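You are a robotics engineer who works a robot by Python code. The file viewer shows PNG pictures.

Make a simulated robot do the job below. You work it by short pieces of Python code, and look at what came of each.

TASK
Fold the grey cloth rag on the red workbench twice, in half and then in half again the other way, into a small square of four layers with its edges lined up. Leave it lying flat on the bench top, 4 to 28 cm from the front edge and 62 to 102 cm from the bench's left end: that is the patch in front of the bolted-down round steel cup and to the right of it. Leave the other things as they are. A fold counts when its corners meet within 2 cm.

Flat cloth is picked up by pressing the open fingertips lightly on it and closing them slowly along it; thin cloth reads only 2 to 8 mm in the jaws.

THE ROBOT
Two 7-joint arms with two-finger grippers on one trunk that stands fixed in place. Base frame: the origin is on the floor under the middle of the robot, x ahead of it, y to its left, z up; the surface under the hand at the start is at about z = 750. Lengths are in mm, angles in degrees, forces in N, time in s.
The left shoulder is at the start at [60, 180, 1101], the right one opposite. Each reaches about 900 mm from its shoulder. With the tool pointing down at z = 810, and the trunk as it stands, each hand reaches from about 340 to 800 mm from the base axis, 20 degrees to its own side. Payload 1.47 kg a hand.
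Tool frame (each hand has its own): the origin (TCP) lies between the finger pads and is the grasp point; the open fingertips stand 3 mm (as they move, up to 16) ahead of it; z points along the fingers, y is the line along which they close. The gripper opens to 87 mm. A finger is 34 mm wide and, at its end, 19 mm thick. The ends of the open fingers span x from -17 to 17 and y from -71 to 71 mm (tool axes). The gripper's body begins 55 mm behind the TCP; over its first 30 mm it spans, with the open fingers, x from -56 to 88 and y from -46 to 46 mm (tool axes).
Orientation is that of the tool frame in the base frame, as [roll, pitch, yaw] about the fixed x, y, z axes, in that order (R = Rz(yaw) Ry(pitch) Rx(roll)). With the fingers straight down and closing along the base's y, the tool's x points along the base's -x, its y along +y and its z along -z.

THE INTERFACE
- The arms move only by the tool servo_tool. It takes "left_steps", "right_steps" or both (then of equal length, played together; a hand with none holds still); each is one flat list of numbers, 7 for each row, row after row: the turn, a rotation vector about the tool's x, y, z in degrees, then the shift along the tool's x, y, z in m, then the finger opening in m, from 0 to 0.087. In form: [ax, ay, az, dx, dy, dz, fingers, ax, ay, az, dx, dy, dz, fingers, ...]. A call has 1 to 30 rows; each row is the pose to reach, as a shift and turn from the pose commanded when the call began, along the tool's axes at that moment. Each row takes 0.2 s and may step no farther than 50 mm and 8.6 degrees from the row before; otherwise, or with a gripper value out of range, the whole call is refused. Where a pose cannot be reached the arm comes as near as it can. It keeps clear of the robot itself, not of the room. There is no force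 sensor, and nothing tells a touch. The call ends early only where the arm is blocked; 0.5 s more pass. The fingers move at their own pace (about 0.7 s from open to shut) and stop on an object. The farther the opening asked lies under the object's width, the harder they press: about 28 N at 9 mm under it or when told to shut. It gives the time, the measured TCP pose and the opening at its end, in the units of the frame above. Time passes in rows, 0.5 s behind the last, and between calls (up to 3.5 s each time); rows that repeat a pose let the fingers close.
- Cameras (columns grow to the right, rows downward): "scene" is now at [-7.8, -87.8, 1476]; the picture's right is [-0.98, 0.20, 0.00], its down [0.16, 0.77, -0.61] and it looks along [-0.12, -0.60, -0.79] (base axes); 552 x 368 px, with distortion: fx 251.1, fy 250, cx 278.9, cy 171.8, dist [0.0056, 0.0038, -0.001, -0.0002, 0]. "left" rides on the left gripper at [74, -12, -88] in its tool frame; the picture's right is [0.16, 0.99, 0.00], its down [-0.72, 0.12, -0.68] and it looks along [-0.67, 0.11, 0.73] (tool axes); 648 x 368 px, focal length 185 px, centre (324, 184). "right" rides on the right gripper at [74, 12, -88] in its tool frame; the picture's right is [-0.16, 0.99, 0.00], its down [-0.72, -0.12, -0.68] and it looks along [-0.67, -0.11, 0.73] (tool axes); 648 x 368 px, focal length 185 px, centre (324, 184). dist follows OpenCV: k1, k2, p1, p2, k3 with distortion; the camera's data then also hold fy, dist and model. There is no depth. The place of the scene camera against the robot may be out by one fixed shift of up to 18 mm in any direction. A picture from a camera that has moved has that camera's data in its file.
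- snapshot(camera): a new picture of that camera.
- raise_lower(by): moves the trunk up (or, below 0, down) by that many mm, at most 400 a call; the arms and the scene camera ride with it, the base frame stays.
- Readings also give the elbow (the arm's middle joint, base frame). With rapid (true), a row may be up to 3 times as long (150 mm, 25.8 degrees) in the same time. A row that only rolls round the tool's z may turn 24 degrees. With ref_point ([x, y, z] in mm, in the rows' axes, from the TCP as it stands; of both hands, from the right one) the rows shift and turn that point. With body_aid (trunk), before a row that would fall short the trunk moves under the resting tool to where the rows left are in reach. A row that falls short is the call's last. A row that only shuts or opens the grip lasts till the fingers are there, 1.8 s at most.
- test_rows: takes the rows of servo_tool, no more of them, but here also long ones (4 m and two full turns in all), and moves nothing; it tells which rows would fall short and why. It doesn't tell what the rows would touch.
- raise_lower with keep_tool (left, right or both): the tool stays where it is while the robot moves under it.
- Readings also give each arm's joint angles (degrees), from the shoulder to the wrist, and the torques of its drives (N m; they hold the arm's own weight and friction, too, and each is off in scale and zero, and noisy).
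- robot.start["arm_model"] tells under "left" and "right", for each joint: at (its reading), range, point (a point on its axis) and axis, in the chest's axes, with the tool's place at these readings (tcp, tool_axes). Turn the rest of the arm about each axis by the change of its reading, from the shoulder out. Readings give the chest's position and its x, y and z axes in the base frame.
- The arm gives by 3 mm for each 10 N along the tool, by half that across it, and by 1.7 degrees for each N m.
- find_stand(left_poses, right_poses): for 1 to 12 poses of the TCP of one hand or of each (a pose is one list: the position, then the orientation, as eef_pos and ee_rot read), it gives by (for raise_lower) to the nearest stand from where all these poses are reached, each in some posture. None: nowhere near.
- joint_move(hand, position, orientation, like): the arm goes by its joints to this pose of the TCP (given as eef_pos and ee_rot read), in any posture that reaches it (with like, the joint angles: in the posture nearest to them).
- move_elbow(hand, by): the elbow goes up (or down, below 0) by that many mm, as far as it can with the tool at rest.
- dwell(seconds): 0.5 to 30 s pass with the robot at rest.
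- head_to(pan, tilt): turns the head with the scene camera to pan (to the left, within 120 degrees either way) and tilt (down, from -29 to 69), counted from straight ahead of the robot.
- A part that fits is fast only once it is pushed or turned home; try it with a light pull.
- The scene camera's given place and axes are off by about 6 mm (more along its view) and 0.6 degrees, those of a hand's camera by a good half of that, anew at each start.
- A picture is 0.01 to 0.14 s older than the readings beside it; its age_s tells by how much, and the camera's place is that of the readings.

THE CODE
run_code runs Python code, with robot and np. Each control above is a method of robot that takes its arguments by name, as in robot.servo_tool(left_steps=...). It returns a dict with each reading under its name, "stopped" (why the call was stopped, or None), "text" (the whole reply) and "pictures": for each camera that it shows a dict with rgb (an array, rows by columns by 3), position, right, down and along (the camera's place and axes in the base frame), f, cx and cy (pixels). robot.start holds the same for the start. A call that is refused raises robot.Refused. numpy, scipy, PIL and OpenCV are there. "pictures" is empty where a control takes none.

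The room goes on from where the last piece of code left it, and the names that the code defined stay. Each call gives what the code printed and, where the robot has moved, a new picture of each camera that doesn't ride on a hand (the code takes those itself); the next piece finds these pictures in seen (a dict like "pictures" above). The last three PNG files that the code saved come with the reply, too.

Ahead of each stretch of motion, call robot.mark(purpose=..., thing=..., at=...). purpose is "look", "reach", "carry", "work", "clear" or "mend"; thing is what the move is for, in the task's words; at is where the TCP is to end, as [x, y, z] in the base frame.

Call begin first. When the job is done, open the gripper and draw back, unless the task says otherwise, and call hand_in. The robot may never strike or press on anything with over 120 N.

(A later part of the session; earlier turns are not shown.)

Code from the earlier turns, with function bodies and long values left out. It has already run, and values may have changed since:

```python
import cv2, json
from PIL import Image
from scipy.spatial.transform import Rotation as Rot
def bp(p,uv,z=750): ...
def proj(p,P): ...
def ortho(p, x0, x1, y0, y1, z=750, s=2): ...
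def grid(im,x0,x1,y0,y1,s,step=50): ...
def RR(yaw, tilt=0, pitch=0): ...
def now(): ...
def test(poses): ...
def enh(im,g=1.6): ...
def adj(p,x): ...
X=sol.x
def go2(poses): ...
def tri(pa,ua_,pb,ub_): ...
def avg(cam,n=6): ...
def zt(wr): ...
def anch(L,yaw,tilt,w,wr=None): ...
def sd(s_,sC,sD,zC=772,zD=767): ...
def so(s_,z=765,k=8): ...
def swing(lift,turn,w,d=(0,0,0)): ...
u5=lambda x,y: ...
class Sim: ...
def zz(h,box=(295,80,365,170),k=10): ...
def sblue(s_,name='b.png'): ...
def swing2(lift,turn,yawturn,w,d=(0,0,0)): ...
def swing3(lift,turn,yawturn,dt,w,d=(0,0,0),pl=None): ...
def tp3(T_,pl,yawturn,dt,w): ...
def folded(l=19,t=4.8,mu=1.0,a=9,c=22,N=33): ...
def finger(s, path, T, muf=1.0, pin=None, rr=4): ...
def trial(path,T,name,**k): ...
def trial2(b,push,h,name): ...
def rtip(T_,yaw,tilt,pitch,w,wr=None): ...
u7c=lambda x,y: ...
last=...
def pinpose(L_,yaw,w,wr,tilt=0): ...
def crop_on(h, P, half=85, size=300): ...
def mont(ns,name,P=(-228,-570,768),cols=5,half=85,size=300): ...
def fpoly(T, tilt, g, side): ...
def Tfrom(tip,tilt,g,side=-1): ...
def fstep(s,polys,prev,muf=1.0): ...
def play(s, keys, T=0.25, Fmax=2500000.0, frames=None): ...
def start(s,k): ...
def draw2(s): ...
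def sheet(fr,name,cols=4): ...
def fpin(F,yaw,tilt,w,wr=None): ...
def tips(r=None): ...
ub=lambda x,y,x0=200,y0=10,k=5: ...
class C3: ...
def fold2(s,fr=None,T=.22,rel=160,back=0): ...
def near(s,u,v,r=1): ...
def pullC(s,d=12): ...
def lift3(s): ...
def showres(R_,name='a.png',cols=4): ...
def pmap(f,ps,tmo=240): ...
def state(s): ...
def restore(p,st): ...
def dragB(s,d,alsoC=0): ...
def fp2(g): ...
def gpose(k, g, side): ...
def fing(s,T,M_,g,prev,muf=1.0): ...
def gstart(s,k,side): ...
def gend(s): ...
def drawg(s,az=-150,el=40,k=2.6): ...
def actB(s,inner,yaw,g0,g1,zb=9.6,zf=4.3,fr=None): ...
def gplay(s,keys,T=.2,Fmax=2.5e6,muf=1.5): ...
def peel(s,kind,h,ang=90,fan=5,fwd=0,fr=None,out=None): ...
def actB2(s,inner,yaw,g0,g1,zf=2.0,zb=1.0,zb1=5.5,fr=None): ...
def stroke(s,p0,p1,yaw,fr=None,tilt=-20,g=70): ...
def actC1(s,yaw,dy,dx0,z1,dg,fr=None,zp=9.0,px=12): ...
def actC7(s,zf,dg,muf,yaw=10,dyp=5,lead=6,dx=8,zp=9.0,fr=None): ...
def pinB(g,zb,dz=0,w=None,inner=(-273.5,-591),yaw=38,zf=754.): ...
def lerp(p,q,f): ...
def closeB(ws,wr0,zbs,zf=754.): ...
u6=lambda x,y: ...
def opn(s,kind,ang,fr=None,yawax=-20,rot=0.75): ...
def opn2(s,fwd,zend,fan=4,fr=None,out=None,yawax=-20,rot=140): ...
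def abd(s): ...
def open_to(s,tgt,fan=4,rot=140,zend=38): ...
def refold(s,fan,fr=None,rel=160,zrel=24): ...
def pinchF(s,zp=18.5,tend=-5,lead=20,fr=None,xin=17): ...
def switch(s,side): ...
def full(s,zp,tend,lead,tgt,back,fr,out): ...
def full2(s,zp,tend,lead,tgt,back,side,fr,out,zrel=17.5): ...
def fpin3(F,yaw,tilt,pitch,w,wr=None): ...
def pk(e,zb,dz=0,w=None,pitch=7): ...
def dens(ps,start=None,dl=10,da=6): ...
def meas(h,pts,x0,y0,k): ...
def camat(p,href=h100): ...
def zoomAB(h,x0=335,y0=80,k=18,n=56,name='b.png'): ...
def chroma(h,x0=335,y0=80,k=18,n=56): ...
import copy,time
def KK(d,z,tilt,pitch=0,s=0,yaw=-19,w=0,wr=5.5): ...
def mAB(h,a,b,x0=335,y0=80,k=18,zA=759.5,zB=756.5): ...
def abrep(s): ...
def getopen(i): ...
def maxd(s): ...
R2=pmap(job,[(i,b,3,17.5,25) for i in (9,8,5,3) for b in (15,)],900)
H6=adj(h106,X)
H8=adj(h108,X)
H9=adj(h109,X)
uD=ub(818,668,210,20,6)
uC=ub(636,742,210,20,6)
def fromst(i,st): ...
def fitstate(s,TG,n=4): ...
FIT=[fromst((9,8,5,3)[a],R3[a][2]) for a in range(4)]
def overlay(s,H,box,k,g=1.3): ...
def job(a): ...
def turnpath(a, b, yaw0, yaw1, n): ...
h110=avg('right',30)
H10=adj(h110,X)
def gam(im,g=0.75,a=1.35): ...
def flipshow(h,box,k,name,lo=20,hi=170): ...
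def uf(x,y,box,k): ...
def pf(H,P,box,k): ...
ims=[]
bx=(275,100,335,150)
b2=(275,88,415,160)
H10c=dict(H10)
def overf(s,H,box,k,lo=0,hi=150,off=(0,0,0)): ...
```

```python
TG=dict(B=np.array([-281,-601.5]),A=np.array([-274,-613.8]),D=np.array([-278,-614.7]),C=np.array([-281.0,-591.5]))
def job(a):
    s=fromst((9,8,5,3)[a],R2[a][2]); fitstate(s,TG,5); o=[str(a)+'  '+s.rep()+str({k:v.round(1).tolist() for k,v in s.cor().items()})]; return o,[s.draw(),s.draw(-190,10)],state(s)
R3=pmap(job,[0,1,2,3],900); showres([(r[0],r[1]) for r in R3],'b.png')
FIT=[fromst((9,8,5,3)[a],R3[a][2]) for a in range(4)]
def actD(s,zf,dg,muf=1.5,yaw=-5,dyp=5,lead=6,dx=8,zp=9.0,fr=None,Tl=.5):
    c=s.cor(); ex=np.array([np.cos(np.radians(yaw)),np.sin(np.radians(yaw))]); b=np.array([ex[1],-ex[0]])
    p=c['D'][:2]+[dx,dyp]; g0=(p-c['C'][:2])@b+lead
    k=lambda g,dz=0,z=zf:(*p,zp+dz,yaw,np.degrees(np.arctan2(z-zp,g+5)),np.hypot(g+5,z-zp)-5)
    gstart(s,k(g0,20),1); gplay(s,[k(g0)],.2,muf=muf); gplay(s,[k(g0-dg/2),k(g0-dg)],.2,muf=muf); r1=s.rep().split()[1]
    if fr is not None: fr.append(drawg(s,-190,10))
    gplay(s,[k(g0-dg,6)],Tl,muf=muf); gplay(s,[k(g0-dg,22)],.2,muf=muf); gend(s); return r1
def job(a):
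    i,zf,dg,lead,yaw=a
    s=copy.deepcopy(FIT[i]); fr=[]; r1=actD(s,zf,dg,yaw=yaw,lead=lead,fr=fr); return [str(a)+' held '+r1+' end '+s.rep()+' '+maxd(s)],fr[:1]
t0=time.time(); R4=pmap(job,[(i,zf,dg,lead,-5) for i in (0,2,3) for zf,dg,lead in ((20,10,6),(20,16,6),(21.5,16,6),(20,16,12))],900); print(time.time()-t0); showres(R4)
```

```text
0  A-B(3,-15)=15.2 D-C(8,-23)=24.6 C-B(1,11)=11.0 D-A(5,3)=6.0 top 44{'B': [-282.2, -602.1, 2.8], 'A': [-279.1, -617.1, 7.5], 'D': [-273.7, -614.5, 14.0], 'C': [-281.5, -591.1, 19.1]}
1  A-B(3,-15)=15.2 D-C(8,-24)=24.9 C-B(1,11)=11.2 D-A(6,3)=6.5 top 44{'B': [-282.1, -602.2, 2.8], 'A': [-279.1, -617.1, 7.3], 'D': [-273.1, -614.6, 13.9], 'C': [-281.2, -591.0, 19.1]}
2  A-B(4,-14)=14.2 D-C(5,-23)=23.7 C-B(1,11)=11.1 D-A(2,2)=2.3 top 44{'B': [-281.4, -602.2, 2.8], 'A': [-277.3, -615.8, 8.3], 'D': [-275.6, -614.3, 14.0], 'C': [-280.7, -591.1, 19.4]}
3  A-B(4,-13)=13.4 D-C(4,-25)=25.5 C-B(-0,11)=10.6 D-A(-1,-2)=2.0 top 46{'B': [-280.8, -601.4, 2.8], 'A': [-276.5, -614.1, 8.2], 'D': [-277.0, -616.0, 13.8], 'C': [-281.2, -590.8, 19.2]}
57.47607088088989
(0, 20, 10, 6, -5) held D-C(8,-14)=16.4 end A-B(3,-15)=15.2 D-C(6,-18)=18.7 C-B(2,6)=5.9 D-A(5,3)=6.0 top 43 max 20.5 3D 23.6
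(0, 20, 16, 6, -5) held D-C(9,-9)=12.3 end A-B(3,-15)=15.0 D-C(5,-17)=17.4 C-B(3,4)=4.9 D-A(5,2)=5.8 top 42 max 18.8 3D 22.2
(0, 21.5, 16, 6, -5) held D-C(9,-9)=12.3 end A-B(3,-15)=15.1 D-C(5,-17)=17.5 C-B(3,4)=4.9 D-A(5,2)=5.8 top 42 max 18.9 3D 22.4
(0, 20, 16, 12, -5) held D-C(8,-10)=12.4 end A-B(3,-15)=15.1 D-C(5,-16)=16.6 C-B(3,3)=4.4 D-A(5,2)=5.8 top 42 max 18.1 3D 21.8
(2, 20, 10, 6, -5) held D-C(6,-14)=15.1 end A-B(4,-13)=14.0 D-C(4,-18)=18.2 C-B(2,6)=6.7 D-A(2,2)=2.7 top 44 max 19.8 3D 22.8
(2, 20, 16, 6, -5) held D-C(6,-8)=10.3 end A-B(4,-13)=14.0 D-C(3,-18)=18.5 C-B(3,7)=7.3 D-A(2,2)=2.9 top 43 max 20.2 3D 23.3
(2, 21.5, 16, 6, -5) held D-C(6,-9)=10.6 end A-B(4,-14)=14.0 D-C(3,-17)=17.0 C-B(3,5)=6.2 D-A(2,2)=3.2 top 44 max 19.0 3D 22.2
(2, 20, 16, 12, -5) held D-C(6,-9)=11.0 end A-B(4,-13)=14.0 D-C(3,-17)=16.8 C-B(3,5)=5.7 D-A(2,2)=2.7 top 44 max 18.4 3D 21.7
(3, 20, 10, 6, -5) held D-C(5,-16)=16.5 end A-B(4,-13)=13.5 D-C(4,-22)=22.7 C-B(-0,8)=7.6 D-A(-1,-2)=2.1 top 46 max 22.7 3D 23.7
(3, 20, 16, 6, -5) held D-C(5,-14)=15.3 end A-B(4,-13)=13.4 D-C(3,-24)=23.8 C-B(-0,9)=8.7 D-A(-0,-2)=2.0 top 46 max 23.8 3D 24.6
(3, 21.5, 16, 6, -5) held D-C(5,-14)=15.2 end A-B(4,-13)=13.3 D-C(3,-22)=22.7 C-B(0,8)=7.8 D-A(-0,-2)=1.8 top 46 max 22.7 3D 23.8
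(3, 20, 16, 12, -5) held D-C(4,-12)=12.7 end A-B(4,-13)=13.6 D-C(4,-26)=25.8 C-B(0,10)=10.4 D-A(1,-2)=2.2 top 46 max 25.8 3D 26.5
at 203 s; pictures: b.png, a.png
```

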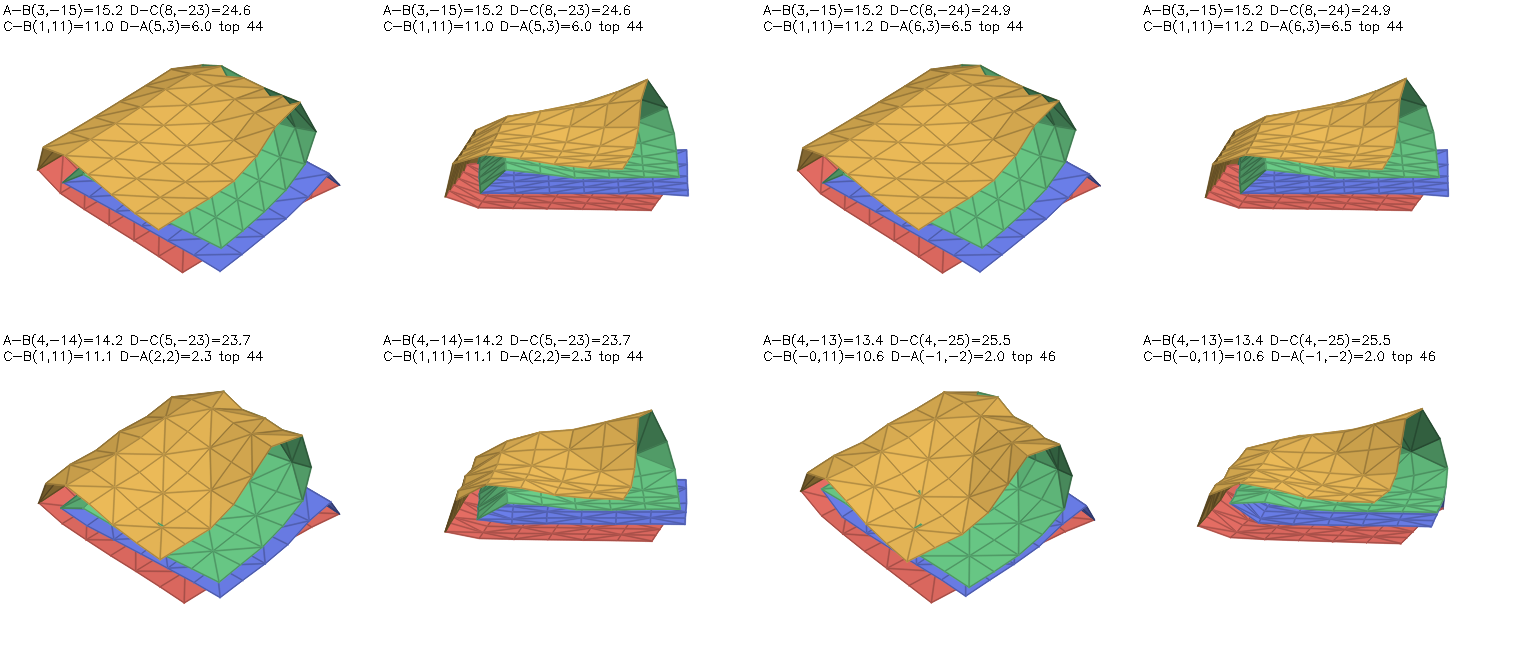

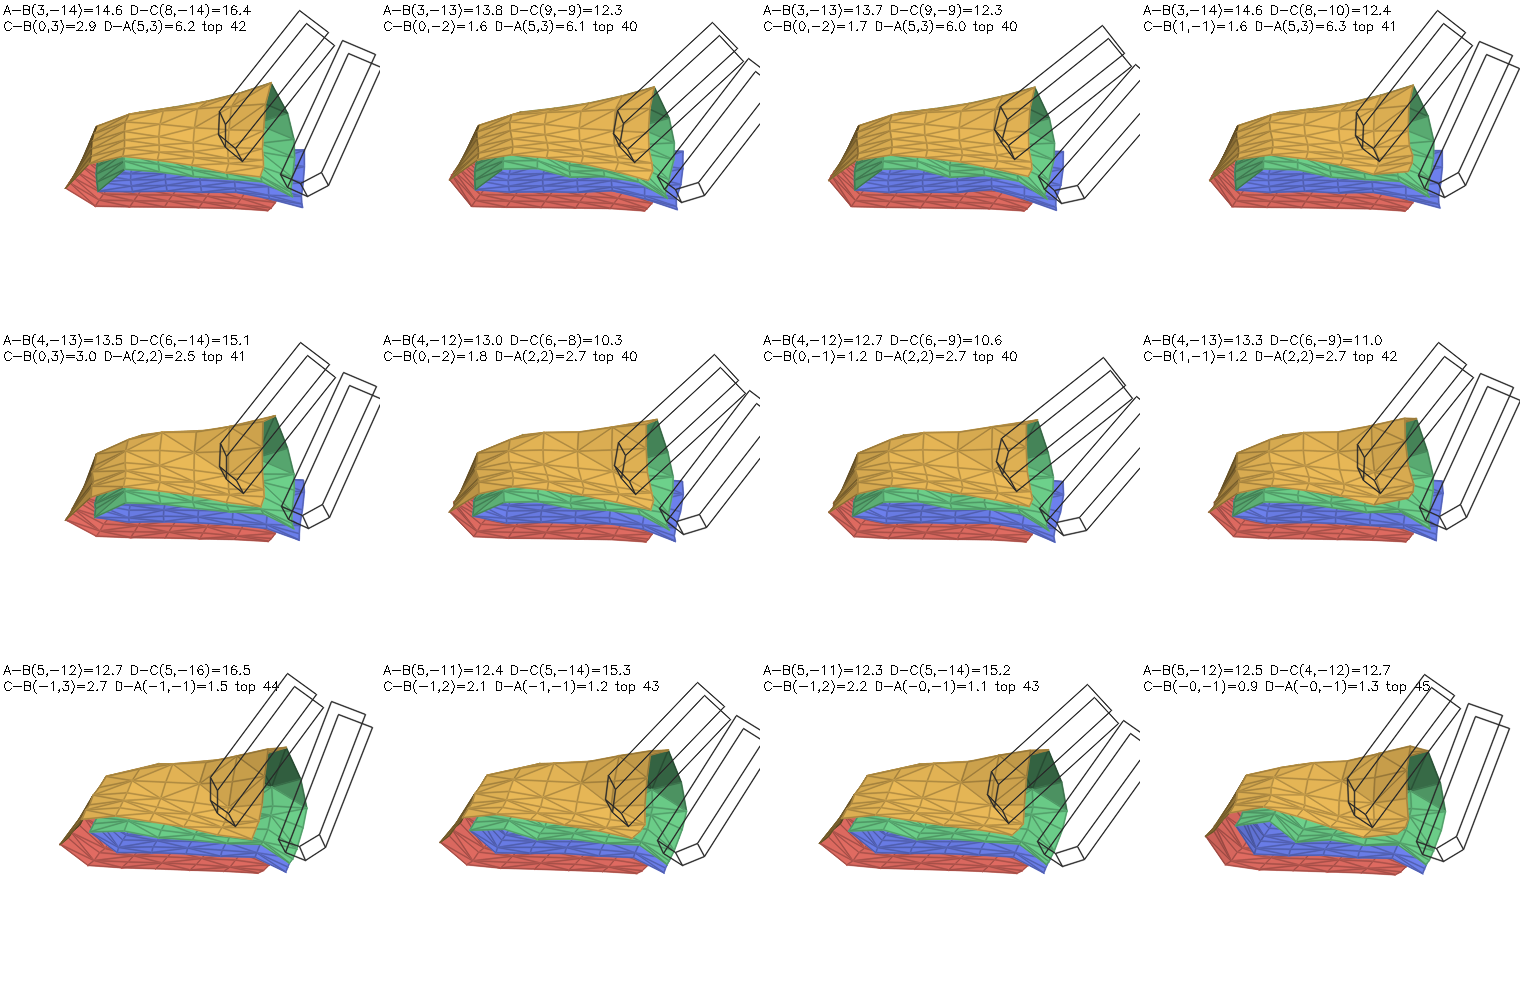

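```python
Pb0=np.array([-270.5,-610.5,760.5]); YD=174
def dp(e,zf=772.5,zb=760.5,dz=0,yaw=YD,Pb=None,pitch=0):
    Pb=np.array(Pb0 if Pb is None else Pb,float); Pb[2]=zb
    g=np.hypot(e,zf-zb); R=RR(yaw,-np.degrees(np.arctan2(zf-zb,e)),pitch); M_=R.as_matrix(); wr=g/1.2
    return (Pb+[0,0,dz]+0.6*wr*M_[:,1]-zt(wr)*M_[:,2],R,wr-1.3)
def tipsF(r=None):
    r=r or last; R=Rot.from_euler('xyz',r['right_ee_rot'],degrees=True).as_matrix(); P=np.array(r['right_eef_pos']); wr=r['right_width']
    f=P+zt(wr)*R[:,2]+0.6*wr*R[:,1]; b=P+zt(wr)*R[:,2]-0.6*wr*R[:,1]; print('front tip',f.round(1),'back tip',b.round(1)); return f,b
for e in (30,25,20,14): p=dp(e); print(e,p[0].round(1),p[1].as_euler('xyz',degrees=True).round(1),round(p[2],1))
hov=dp(30,dz=20)
ps=dens([hov],dl=15,da=7); w0=now()[2]
ps=[(p[0],p[1],hov[2]) for p in ps]
ps2=ps+dens([dp(30),dp(22),dp(14,zb=761.5)],start=hov,dl=8,da=6); print(len(ps),len(ps2)); test(ps2)
print(last.keys())
```

```text
30 [-269.6 -601.5  781.3] [158.2   0.  174. ] 25.6
25 [-269.9 -605.   780.9] [154.4   0.  174. ] 21.8
20 [-270.3 -608.7  780.2] [149.  -0. 174.] 18.1
14 [-270.8 -613.8  778.6] [139.4   0.  174. ] 14.1
6 13
every row is in reach
dict_keys(['stopped', 'text', 'clock', 'left_eef_pos', 'left_ee_rot', 'left_width', 'left_joint angles', 'left_joint torques', 'left_elbow', 'right_eef_pos', 'right_ee_rot', 'right_width', 'right_joint angles', 'right_joint torques', 'right_elbow', "right joints allow a turn about the tool's z of", 'trunk travel left (down, up)', 'chest position', 'chest axes', 'head pan, tilt', 'pictures'])
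at 203 s; pictures: scene
```

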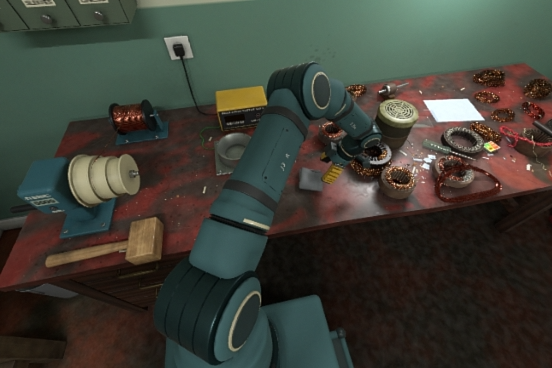

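```python
hov=dp(30,dz=14)
ps=dens([dp(30,dz=22),hov],dl=15,da=7); ps=[(p[0],p[1],hov[2]) for p in ps]
robot.mark(purpose='reach',thing='grey cloth rag',at=[float(v) for v in hov[0].round()])
r=go2(ps); tipsF(); print(r["right joints allow a turn about the tool's z of"])
h111=avg('right',16); s111=avg('scene',6); H11=adj(h111,X)
flipshow(h111,(240,90,440,220),7,'a.png',0,170)
print(pf(H11,[[-281.4,-591.5,777.3],[-279.2,-614.7,765.6],[-278,-603.5,756.5],[-283,-600.6,761],[-272.6,-613.3,758]],(240,90,440,220),7).round())
```

```text
stopped None t 204.3 cmd [-269.6 -601.5  795.3] got [-268.7, -601.9, 796.1] [158.5, 0.2, 173.8] w 27.4
  q [105.9, 54.6, -32.3, 72.5, 30.3, 63.9, -136.0] tau [5.36, -24.61, -3.33, -4.5, -0.61, 0.32, 0.13] elbow [-44.3, -523.7, 1172.8] chest [29.6, 0.2, 1099.9]
front tip [-266.4 -580.9  787.3] back tip [-269.6 -611.3  775.3]
[320.0, -60.0]
[[ 850.  588.]
 [1100.  520.]
 [1015.  594.]
 [ 994.  631.]
 [1077.  506.]]
at 204 s; pictures: scene, a.png
```

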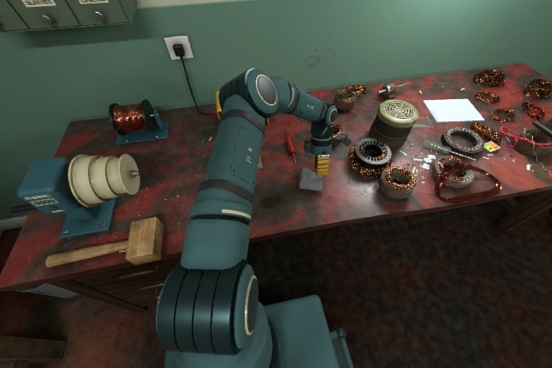

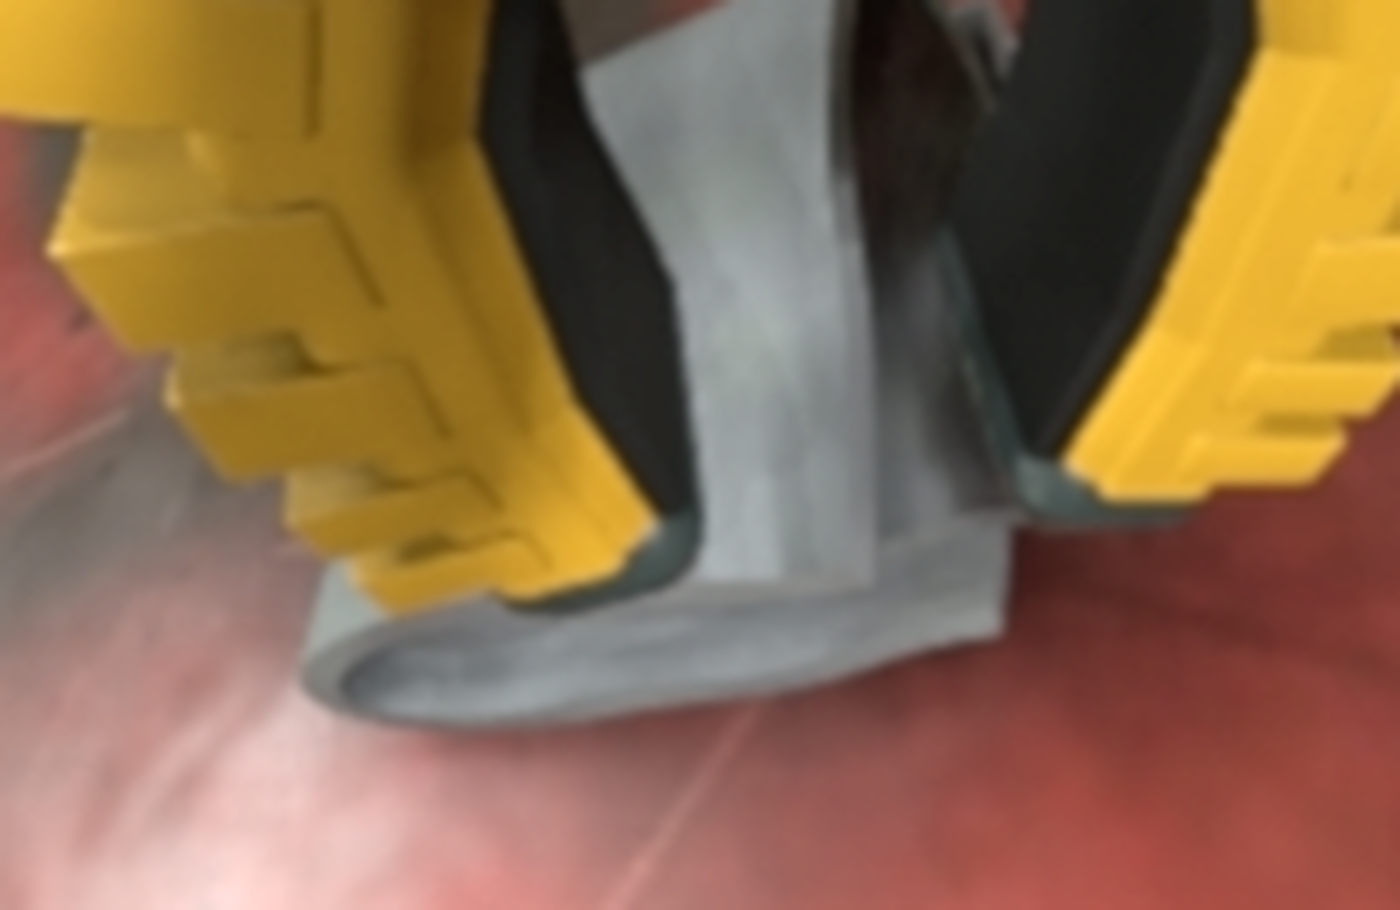

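```python
b3=(240,90,440,220)
flipshow(h111,(280,120,330,150),28,'b.png',0,150)
print('C',tri(H11,uf(866,582,b3,7),H10c,uf(615,350,bx,24)),tri(H11,uf(866,582,b3,7),H9,uC))
print('Bbot',tri(H11,uf(1001,636,b3,7),H10c,uf(925,890,bx,24)),'Btop',tri(H11,uf(998,598,b3,7),H10c,uf(925,730,bx,24)))
print(np.round(H11['position'],1))
o1=ortho(H11,-340,-220,-680,-480,751.5,4); o2=ortho(H10c,-340,-220,-680,-480,751.5,4); o3=ortho(H9,-340,-220,-680,-480,751.5,4)
Image.fromarray(np.hstack([grid(enh(o,1.4),-340,-220,-680,-480,4,20) for o in (o1,o2,o3)])).save('a.png')
```

```text
C (array([-280.24, -592.51,  775.91]), np.float64(0.9731242604753392)) (array([-281.38, -592.3 ,  777.15]), np.float64(1.550333188160431))
Bbot (array([-281.22, -600.8 ,  754.2 ]), np.float64(1.593799426788014)) Btop (array([-279.11, -602.31,  758.22]), np.float64(1.2698370447836744))
[-341.4 -614.   881.7]
at 204 s; pictures: b.png, a.png
```

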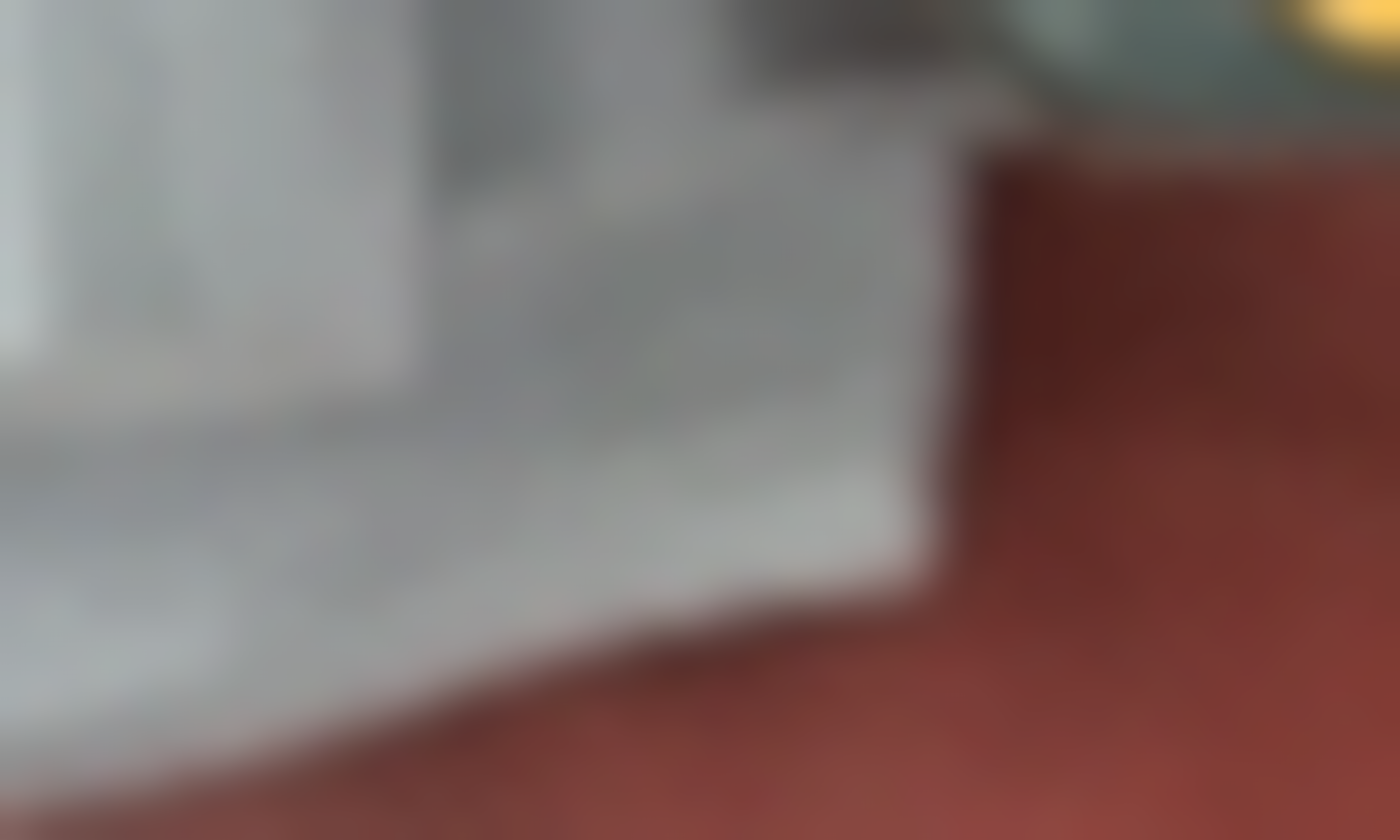

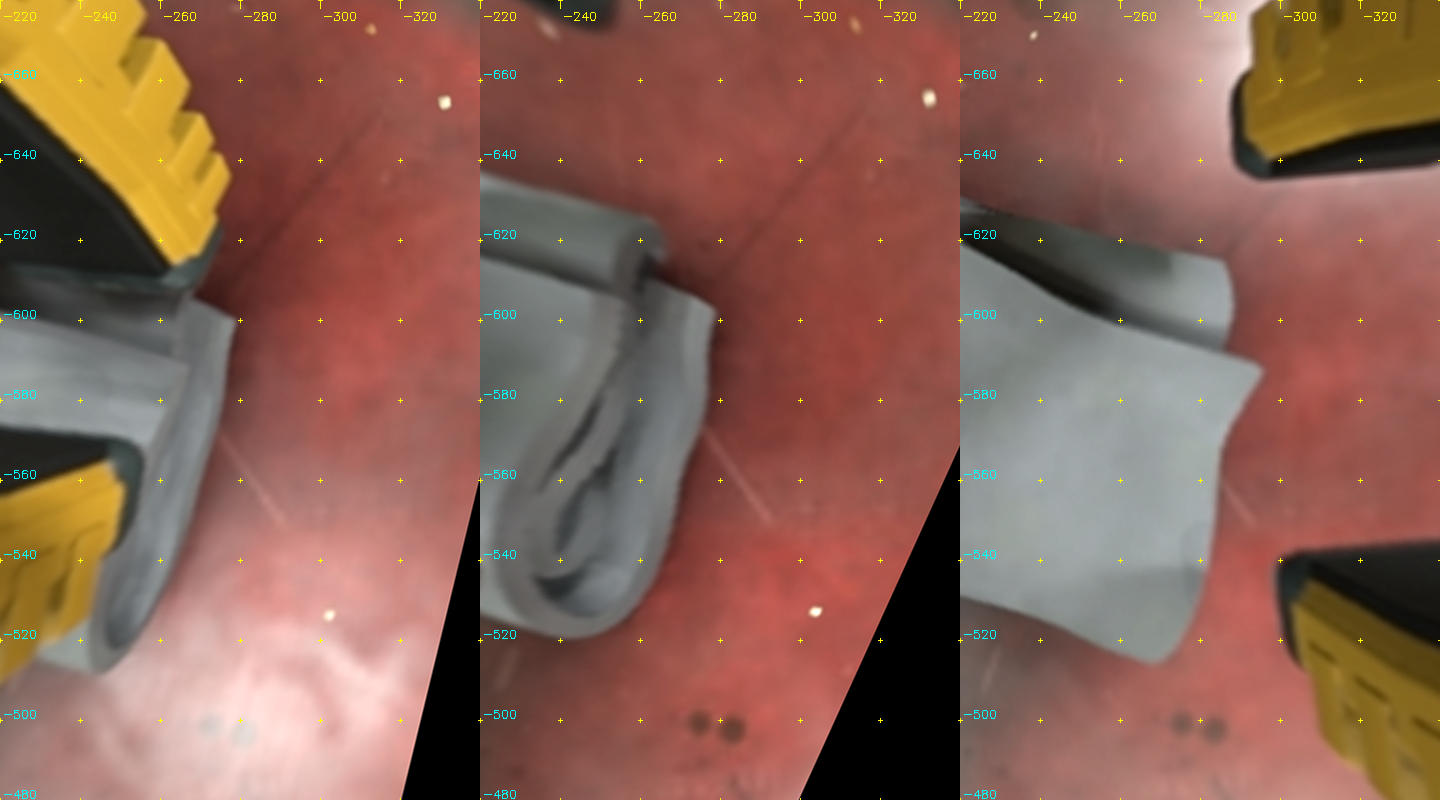

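```python
ps=[dp(30,dz=7),dp(30,dz=2.5),dp(30,dz=-0.3)]
robot.mark(purpose='reach',thing='grey cloth rag',at=[float(v) for v in ps[-1][0].round()])
r=go2(ps); tipsF()
h112=avg('right',16); s112=avg('scene',6); H12=adj(h112,X)
b3=(240,100,440,230)
flipshow(h112,b3,7,'a.png',0,170)
print(pf(H12,np.array([[-281.4,-591.5,777.3],[-279.2,-614.7,765.6],[-281.5,-602,756.5],[-272.6,-613.3,758]])+[1.3,1,0],b3,7).round())
```

```text
stopped None t 205.2 cmd [-269.6 -601.5  781. ] got [-269.8, -600.5, 780.8] [158.5, 0.3, 173.8] w 27.4
  q [106.5, 56.5, -31.6, 71.3, 30.7, 63.0, -135.8] tau [5.1, -24.45, -3.72, -4.49, -0.65, 0.33, 0.16] elbow [-48.6, -522.3, 1160.0] chest [29.6, 0.2, 1099.9]
front tip [-267.5 -579.5  772. ] back tip [-270.7 -609.9  760. ]
[[ 781.  544.]
 [1052.  478.]
 [ 963.  601.]
 [1032.  472.]]
at 205 s; pictures: scene, a.png
```

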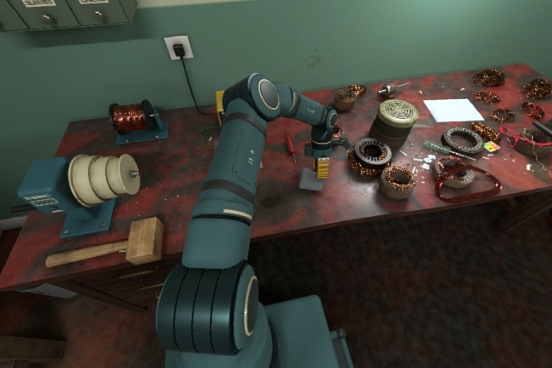

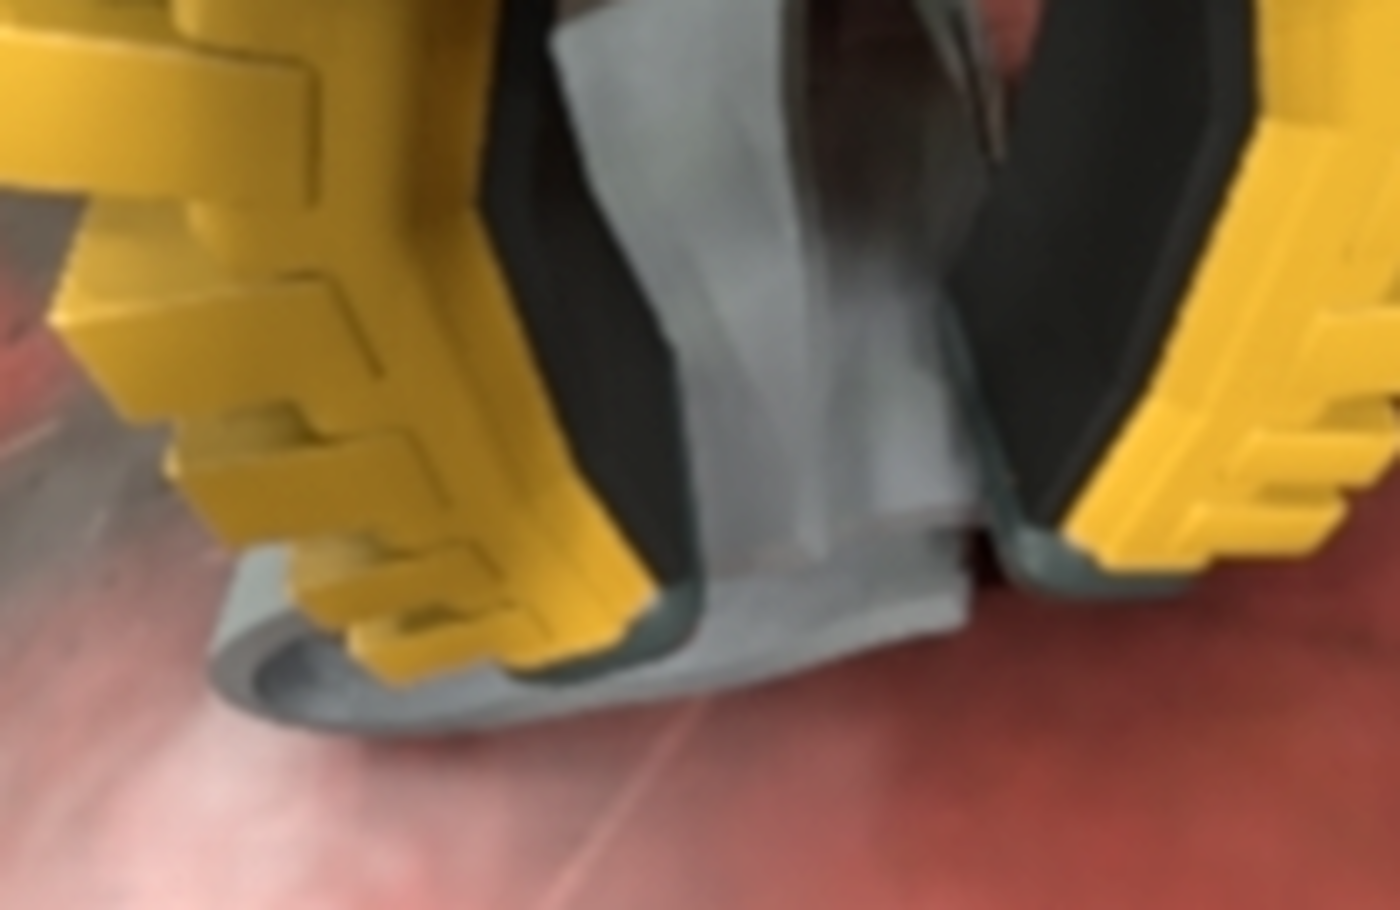

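```python
a=now(); b=dp(24.5,zf=772.3,zb=760.3)
m=lerp(a,b,.4)
ps=[(m[0],m[1],b[2]),b]
robot.mark(purpose='work',thing='grey cloth rag',at=[float(v) for v in b[0].round()])
r=go2(ps); tipsF()
h113=avg('right',16); H13=adj(h113,X)
flipshow(h113,b3,7,'a.png',0,170)
print(pf(H13,np.array([[-281.4,-591.5,777.3],[-279.2,-614.7,765.6],[-281.5,-602,756.5],[-272.6,-613.3,758]])+[1.3,1,0],b3,7).round())
print(bp(H12,[uf(820,555,b3,7)],777).round(1),bp(H12,[uf(966,608,b3,7)],756.5).round(1),bp(H12,[uf(210,660,b3,7)],763).round(1))
```

```text
stopped None t 206.2 cmd [-270.  -605.3  780.7] got [-270.1, -605.1, 780.2] [153.7, -0.2, 173.8] w 23.2
  q [106.3, 59.5, -32.8, 65.2, 28.2, 69.4, -132.5] tau [5.48, -24.97, -3.96, -4.37, -0.75, 0.39, 0.1] elbow [-52.9, -525.8, 1142.7] chest [29.5, 0.3, 1099.9]
front tip [-268.  -585.6  772. ] back tip [-270.8 -610.5  759.7]
[[ 735.  581.]
 [1012.  498.]
 [ 935.  622.]
 [1001.  489.]]
[[-282.6 -593.4  777. ]] [[-281.  -601.   756.5]] [[-250.6 -518.7  763. ]]
at 206 s; pictures: scene, a.png
```

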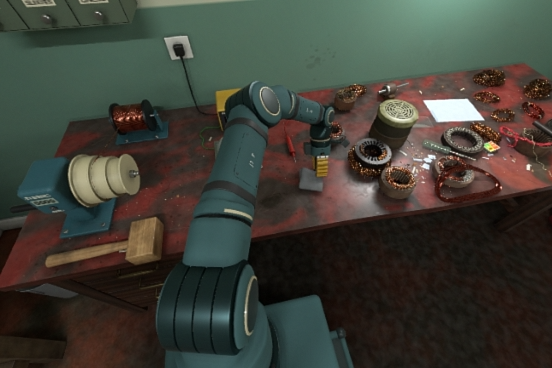

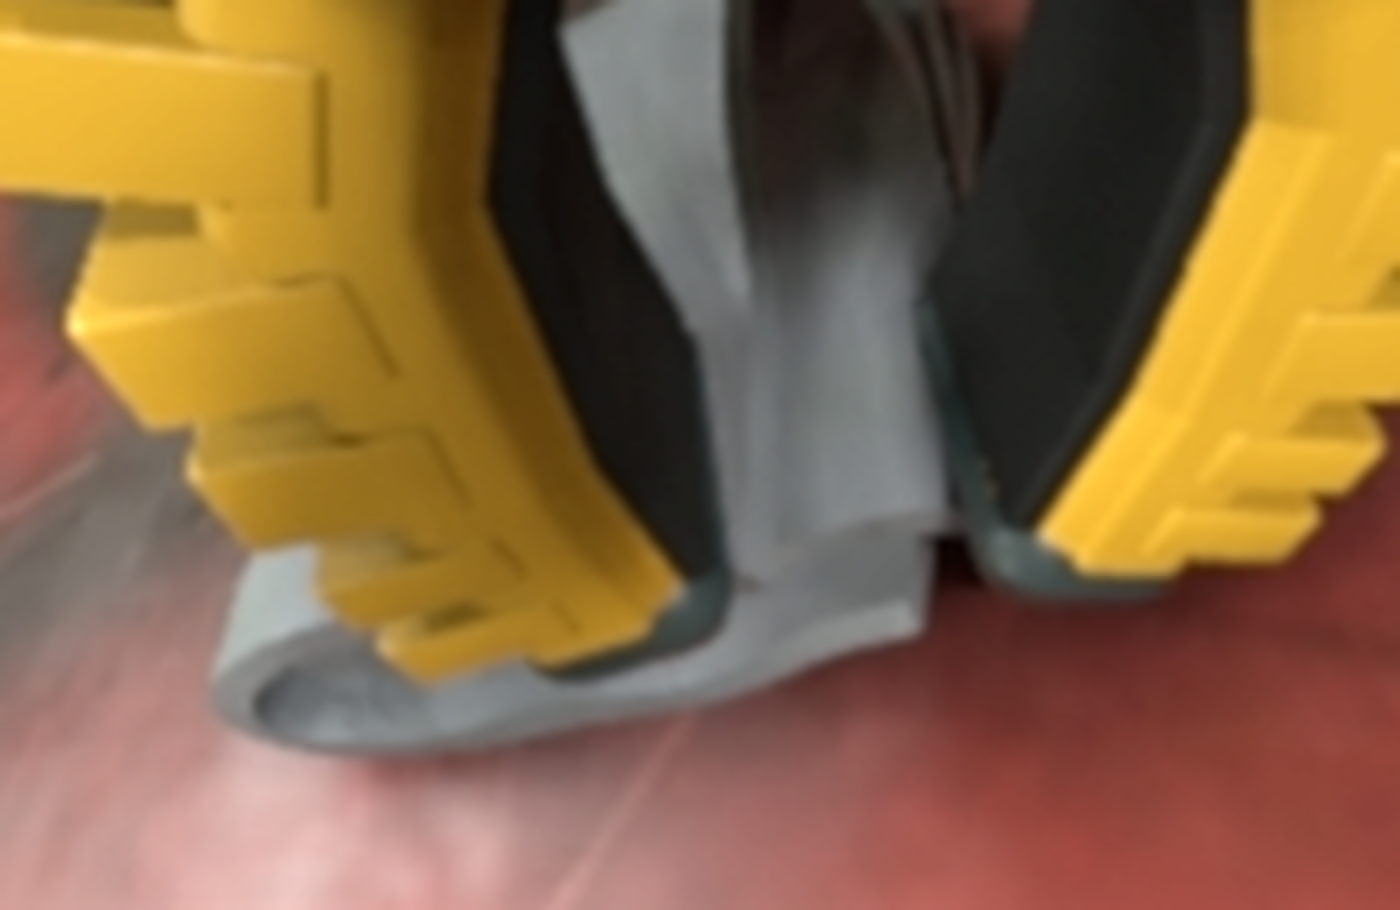

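```python
h113=avg('right',30)
def flipim(h,box,k,lo=20,hi=170):
    x0,y0,x1,y1=box; im=np.clip((h['rgb'][y0:y1,x0:x1].astype(float)-lo)/(hi-lo),0,1)*255
    return cv2.resize(im[::-1,::-1].astype(np.uint8),None,fx=k,fy=k,interpolation=cv2.INTER_LANCZOS4).copy()
b4=(290,130,350,205)
Image.fromarray(np.hstack([flipim(h,b4,13,30,125) for h in (h112,h113)])).save('a.png')
s113=avg('scene',8)
Image.fromarray(np.hstack([cv2.resize(enh(s_['rgb'][160:197,292:332],1.8),None,fx=18,fy=18,interpolation=cv2.INTER_LANCZOS4) for s_ in (s112,s113)])).save('c.png')
print(bp(H13,[uf(765,585,b3,7)],775).round(1),bp(H13,[uf(918,620,b3,7)],756.5).round(1),bp(H13,[uf(213,690,b3,7)],763).round(1))
```

```text
[[-280.3 -592.2  775. ]] [[-279.2 -599.6  756.5]] [[-248.2 -516.9  763. ]]
at 206 s; pictures: a.png, c.png
```

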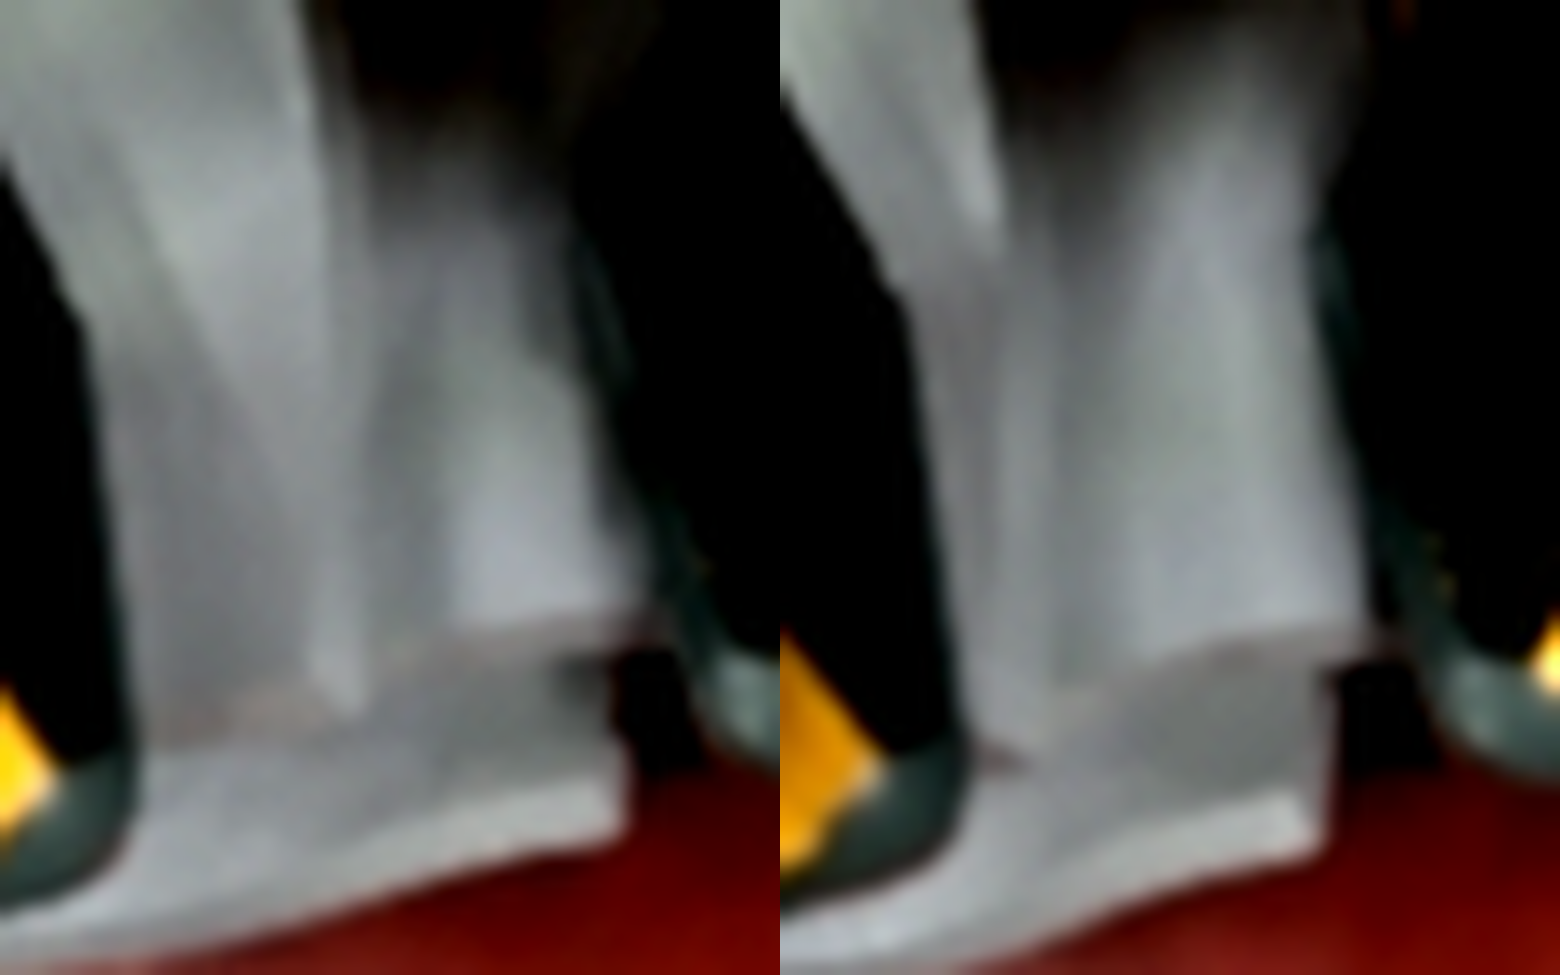

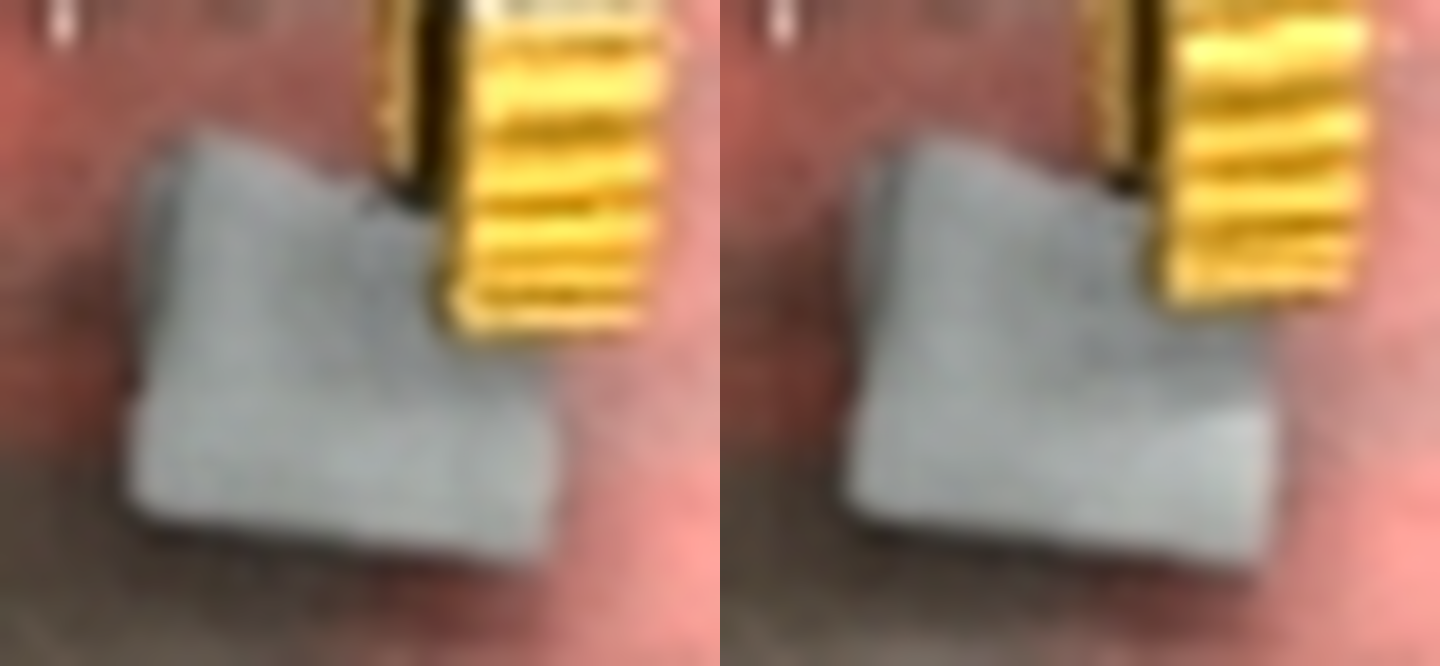

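```python
def actP4(s,lead=14,dpull=14,zpull=23,tpull=30,yaw=-6,xin=12,zp=17.5,zb=21,muf=1.0,fr=None,out=None,side=0,zrel=17.5,back=0):
    c=s.cor(); ex=np.array([np.cos(np.radians(yaw)),np.sin(np.radians(yaw))]); b=np.array([ex[1],-ex[0]])
    F=c['C'][:2]+xin*ex-lead*b
    key=lambda g,zb_,dz=0:(*F,zp+dz,yaw,np.degrees(np.arctan2(zp-zb_,g+5)),np.hypot(g+5,zp-zb_)-5)
    pl=lambda ks,T=.15:gplay(s,ks,T,Fmax=1.5e6,muf=muf)
    gstart(s,key(lead+8,zb,20),-1); pl([key(lead+8,zb)]); pl([key(lead-2,zb),key(8,zb-1),key(3.5,zp+1)],.12); pl([key(3.5,zp+1)],.05)
    if fr is not None: fr.append(drawg(s,-190,10))
    g=3.5; K=lambda d,z,t,gg=g:(*(F+d*b+side*ex*d/dpull),z,yaw,t,gg)
    pl([K(1,zpull,8),K(dpull,zpull,tpull)],.2)
    if back: pl([K(dpull-back,zpull,tpull)],.15)
    d=dpull-back
    pl([K(d,zrel,min(tpull,22))]); out.append('  held g%.1f '%s.g_+s.rep()+' B%s'%s.cor()['B'][:2].round(0))
    if fr is not None: fr.append(drawg(s,-190,10))
    pl([K(d,zrel,8,18),K(d,zrel,4,36)]); out.append('  pinned '+s.rep())
    if fr is not None: fr.append(drawg(s,-190,10))
    pl([K(d,zrel+8,4,36)],.45); pl([K(d,zrel+30,4,36)],.13); gend(s); out.append('  end '+s.rep()+' '+maxd(s))
    if fr is not None: fr.append(s.draw(-190,10))
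def job(a):
    s=copy.deepcopy(FIT[a[0]]); fr=[]; out=[str(a)]
    if a[1]=='drag': r1=actD(s,20.5,16,muf=1.0,lead=12,fr=fr); out.append('  held '+r1+' end '+s.rep()); fr=[]
    else: actP4(s,fr=fr,out=out,**a[1])
    return out,fr
t0=time.time(); R5=pmap(job,[(0,'drag'),(2,'drag')]+[(i,dict(dpull=d)) for i in (0,2) for d in (10,18)],900); print(time.time()-t0); showres(R5)
```

```text
41.34965205192566
(0, 'drag')
  held D-C(8,-11)=13.3 end A-B(3,-15)=15.2 D-C(6,-17)=17.5 C-B(2,4)=4.8 D-A(5,3)=5.9 top 43
(2, 'drag')
  held D-C(5,-10)=11.5 end A-B(4,-13)=14.0 D-C(3,-17)=16.9 C-B(3,5)=5.6 D-A(2,2)=2.5 top 44
(0, {'dpull': 10})
  held g3.5 A-B(3,-15)=15.4 D-C(8,-26)=26.9 C-B(-1,13)=13.2 D-A(5,3)=5.7 top 42 B[-283. -601.]
  pinned A-B(3,-15)=15.2 D-C(9,-26)=27.5 C-B(-1,14)=13.7 D-A(5,3)=5.6 top 44
  end A-B(3,-15)=15.2 D-C(9,-26)=27.3 C-B(-1,13)=13.3 D-A(5,3)=5.7 top 44 max 28.5 3D 30.7
(0, {'dpull': 18})
  held g3.5 A-B(3,-15)=14.9 D-C(9,-26)=27.3 C-B(-1,13)=13.2 D-A(5,2)=5.2 top 43 B[-283. -601.]
  pinned A-B(3,-15)=15.2 D-C(8,-26)=27.1 C-B(-1,13)=13.5 D-A(5,3)=5.7 top 43
  end A-B(3,-15)=15.2 D-C(9,-26)=27.1 C-B(-1,13)=13.2 D-A(5,2)=5.7 top 44 max 28.4 3D 30.6
(2, {'dpull': 10})
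  held g3.5 A-B(4,-14)=14.2 D-C(7,-24)=25.0 C-B(-1,12)=12.1 D-A(2,2)=2.6 top 43 B[-281. -603.]
  pinned A-B(4,-13)=14.2 D-C(7,-24)=25.4 C-B(-1,12)=12.4 D-A(2,2)=2.5 top 44
  end A-B(4,-14)=14.2 D-C(7,-25)=25.8 C-B(-1,13)=12.8 D-A(2,1)=2.5 top 44 max 26.8 3D 29.1
(2, {'dpull': 18})
  held g3.5 A-B(5,-14)=14.3 D-C(7,-26)=26.6 C-B(-0,13)=13.1 D-A(2,1)=2.1 top 43 B[-281. -603.]
  pinned A-B(4,-13)=14.1 D-C(7,-25)=26.0 C-B(-0,13)=13.2 D-A(2,1)=2.5 top 44
  end A-B(4,-14)=14.3 D-C(7,-26)=26.6 C-B(-0,13)=13.4 D-A(2,1)=2.5 top 44 max 27.5 3D 29.7
at 206 s; pictures: a.png
```

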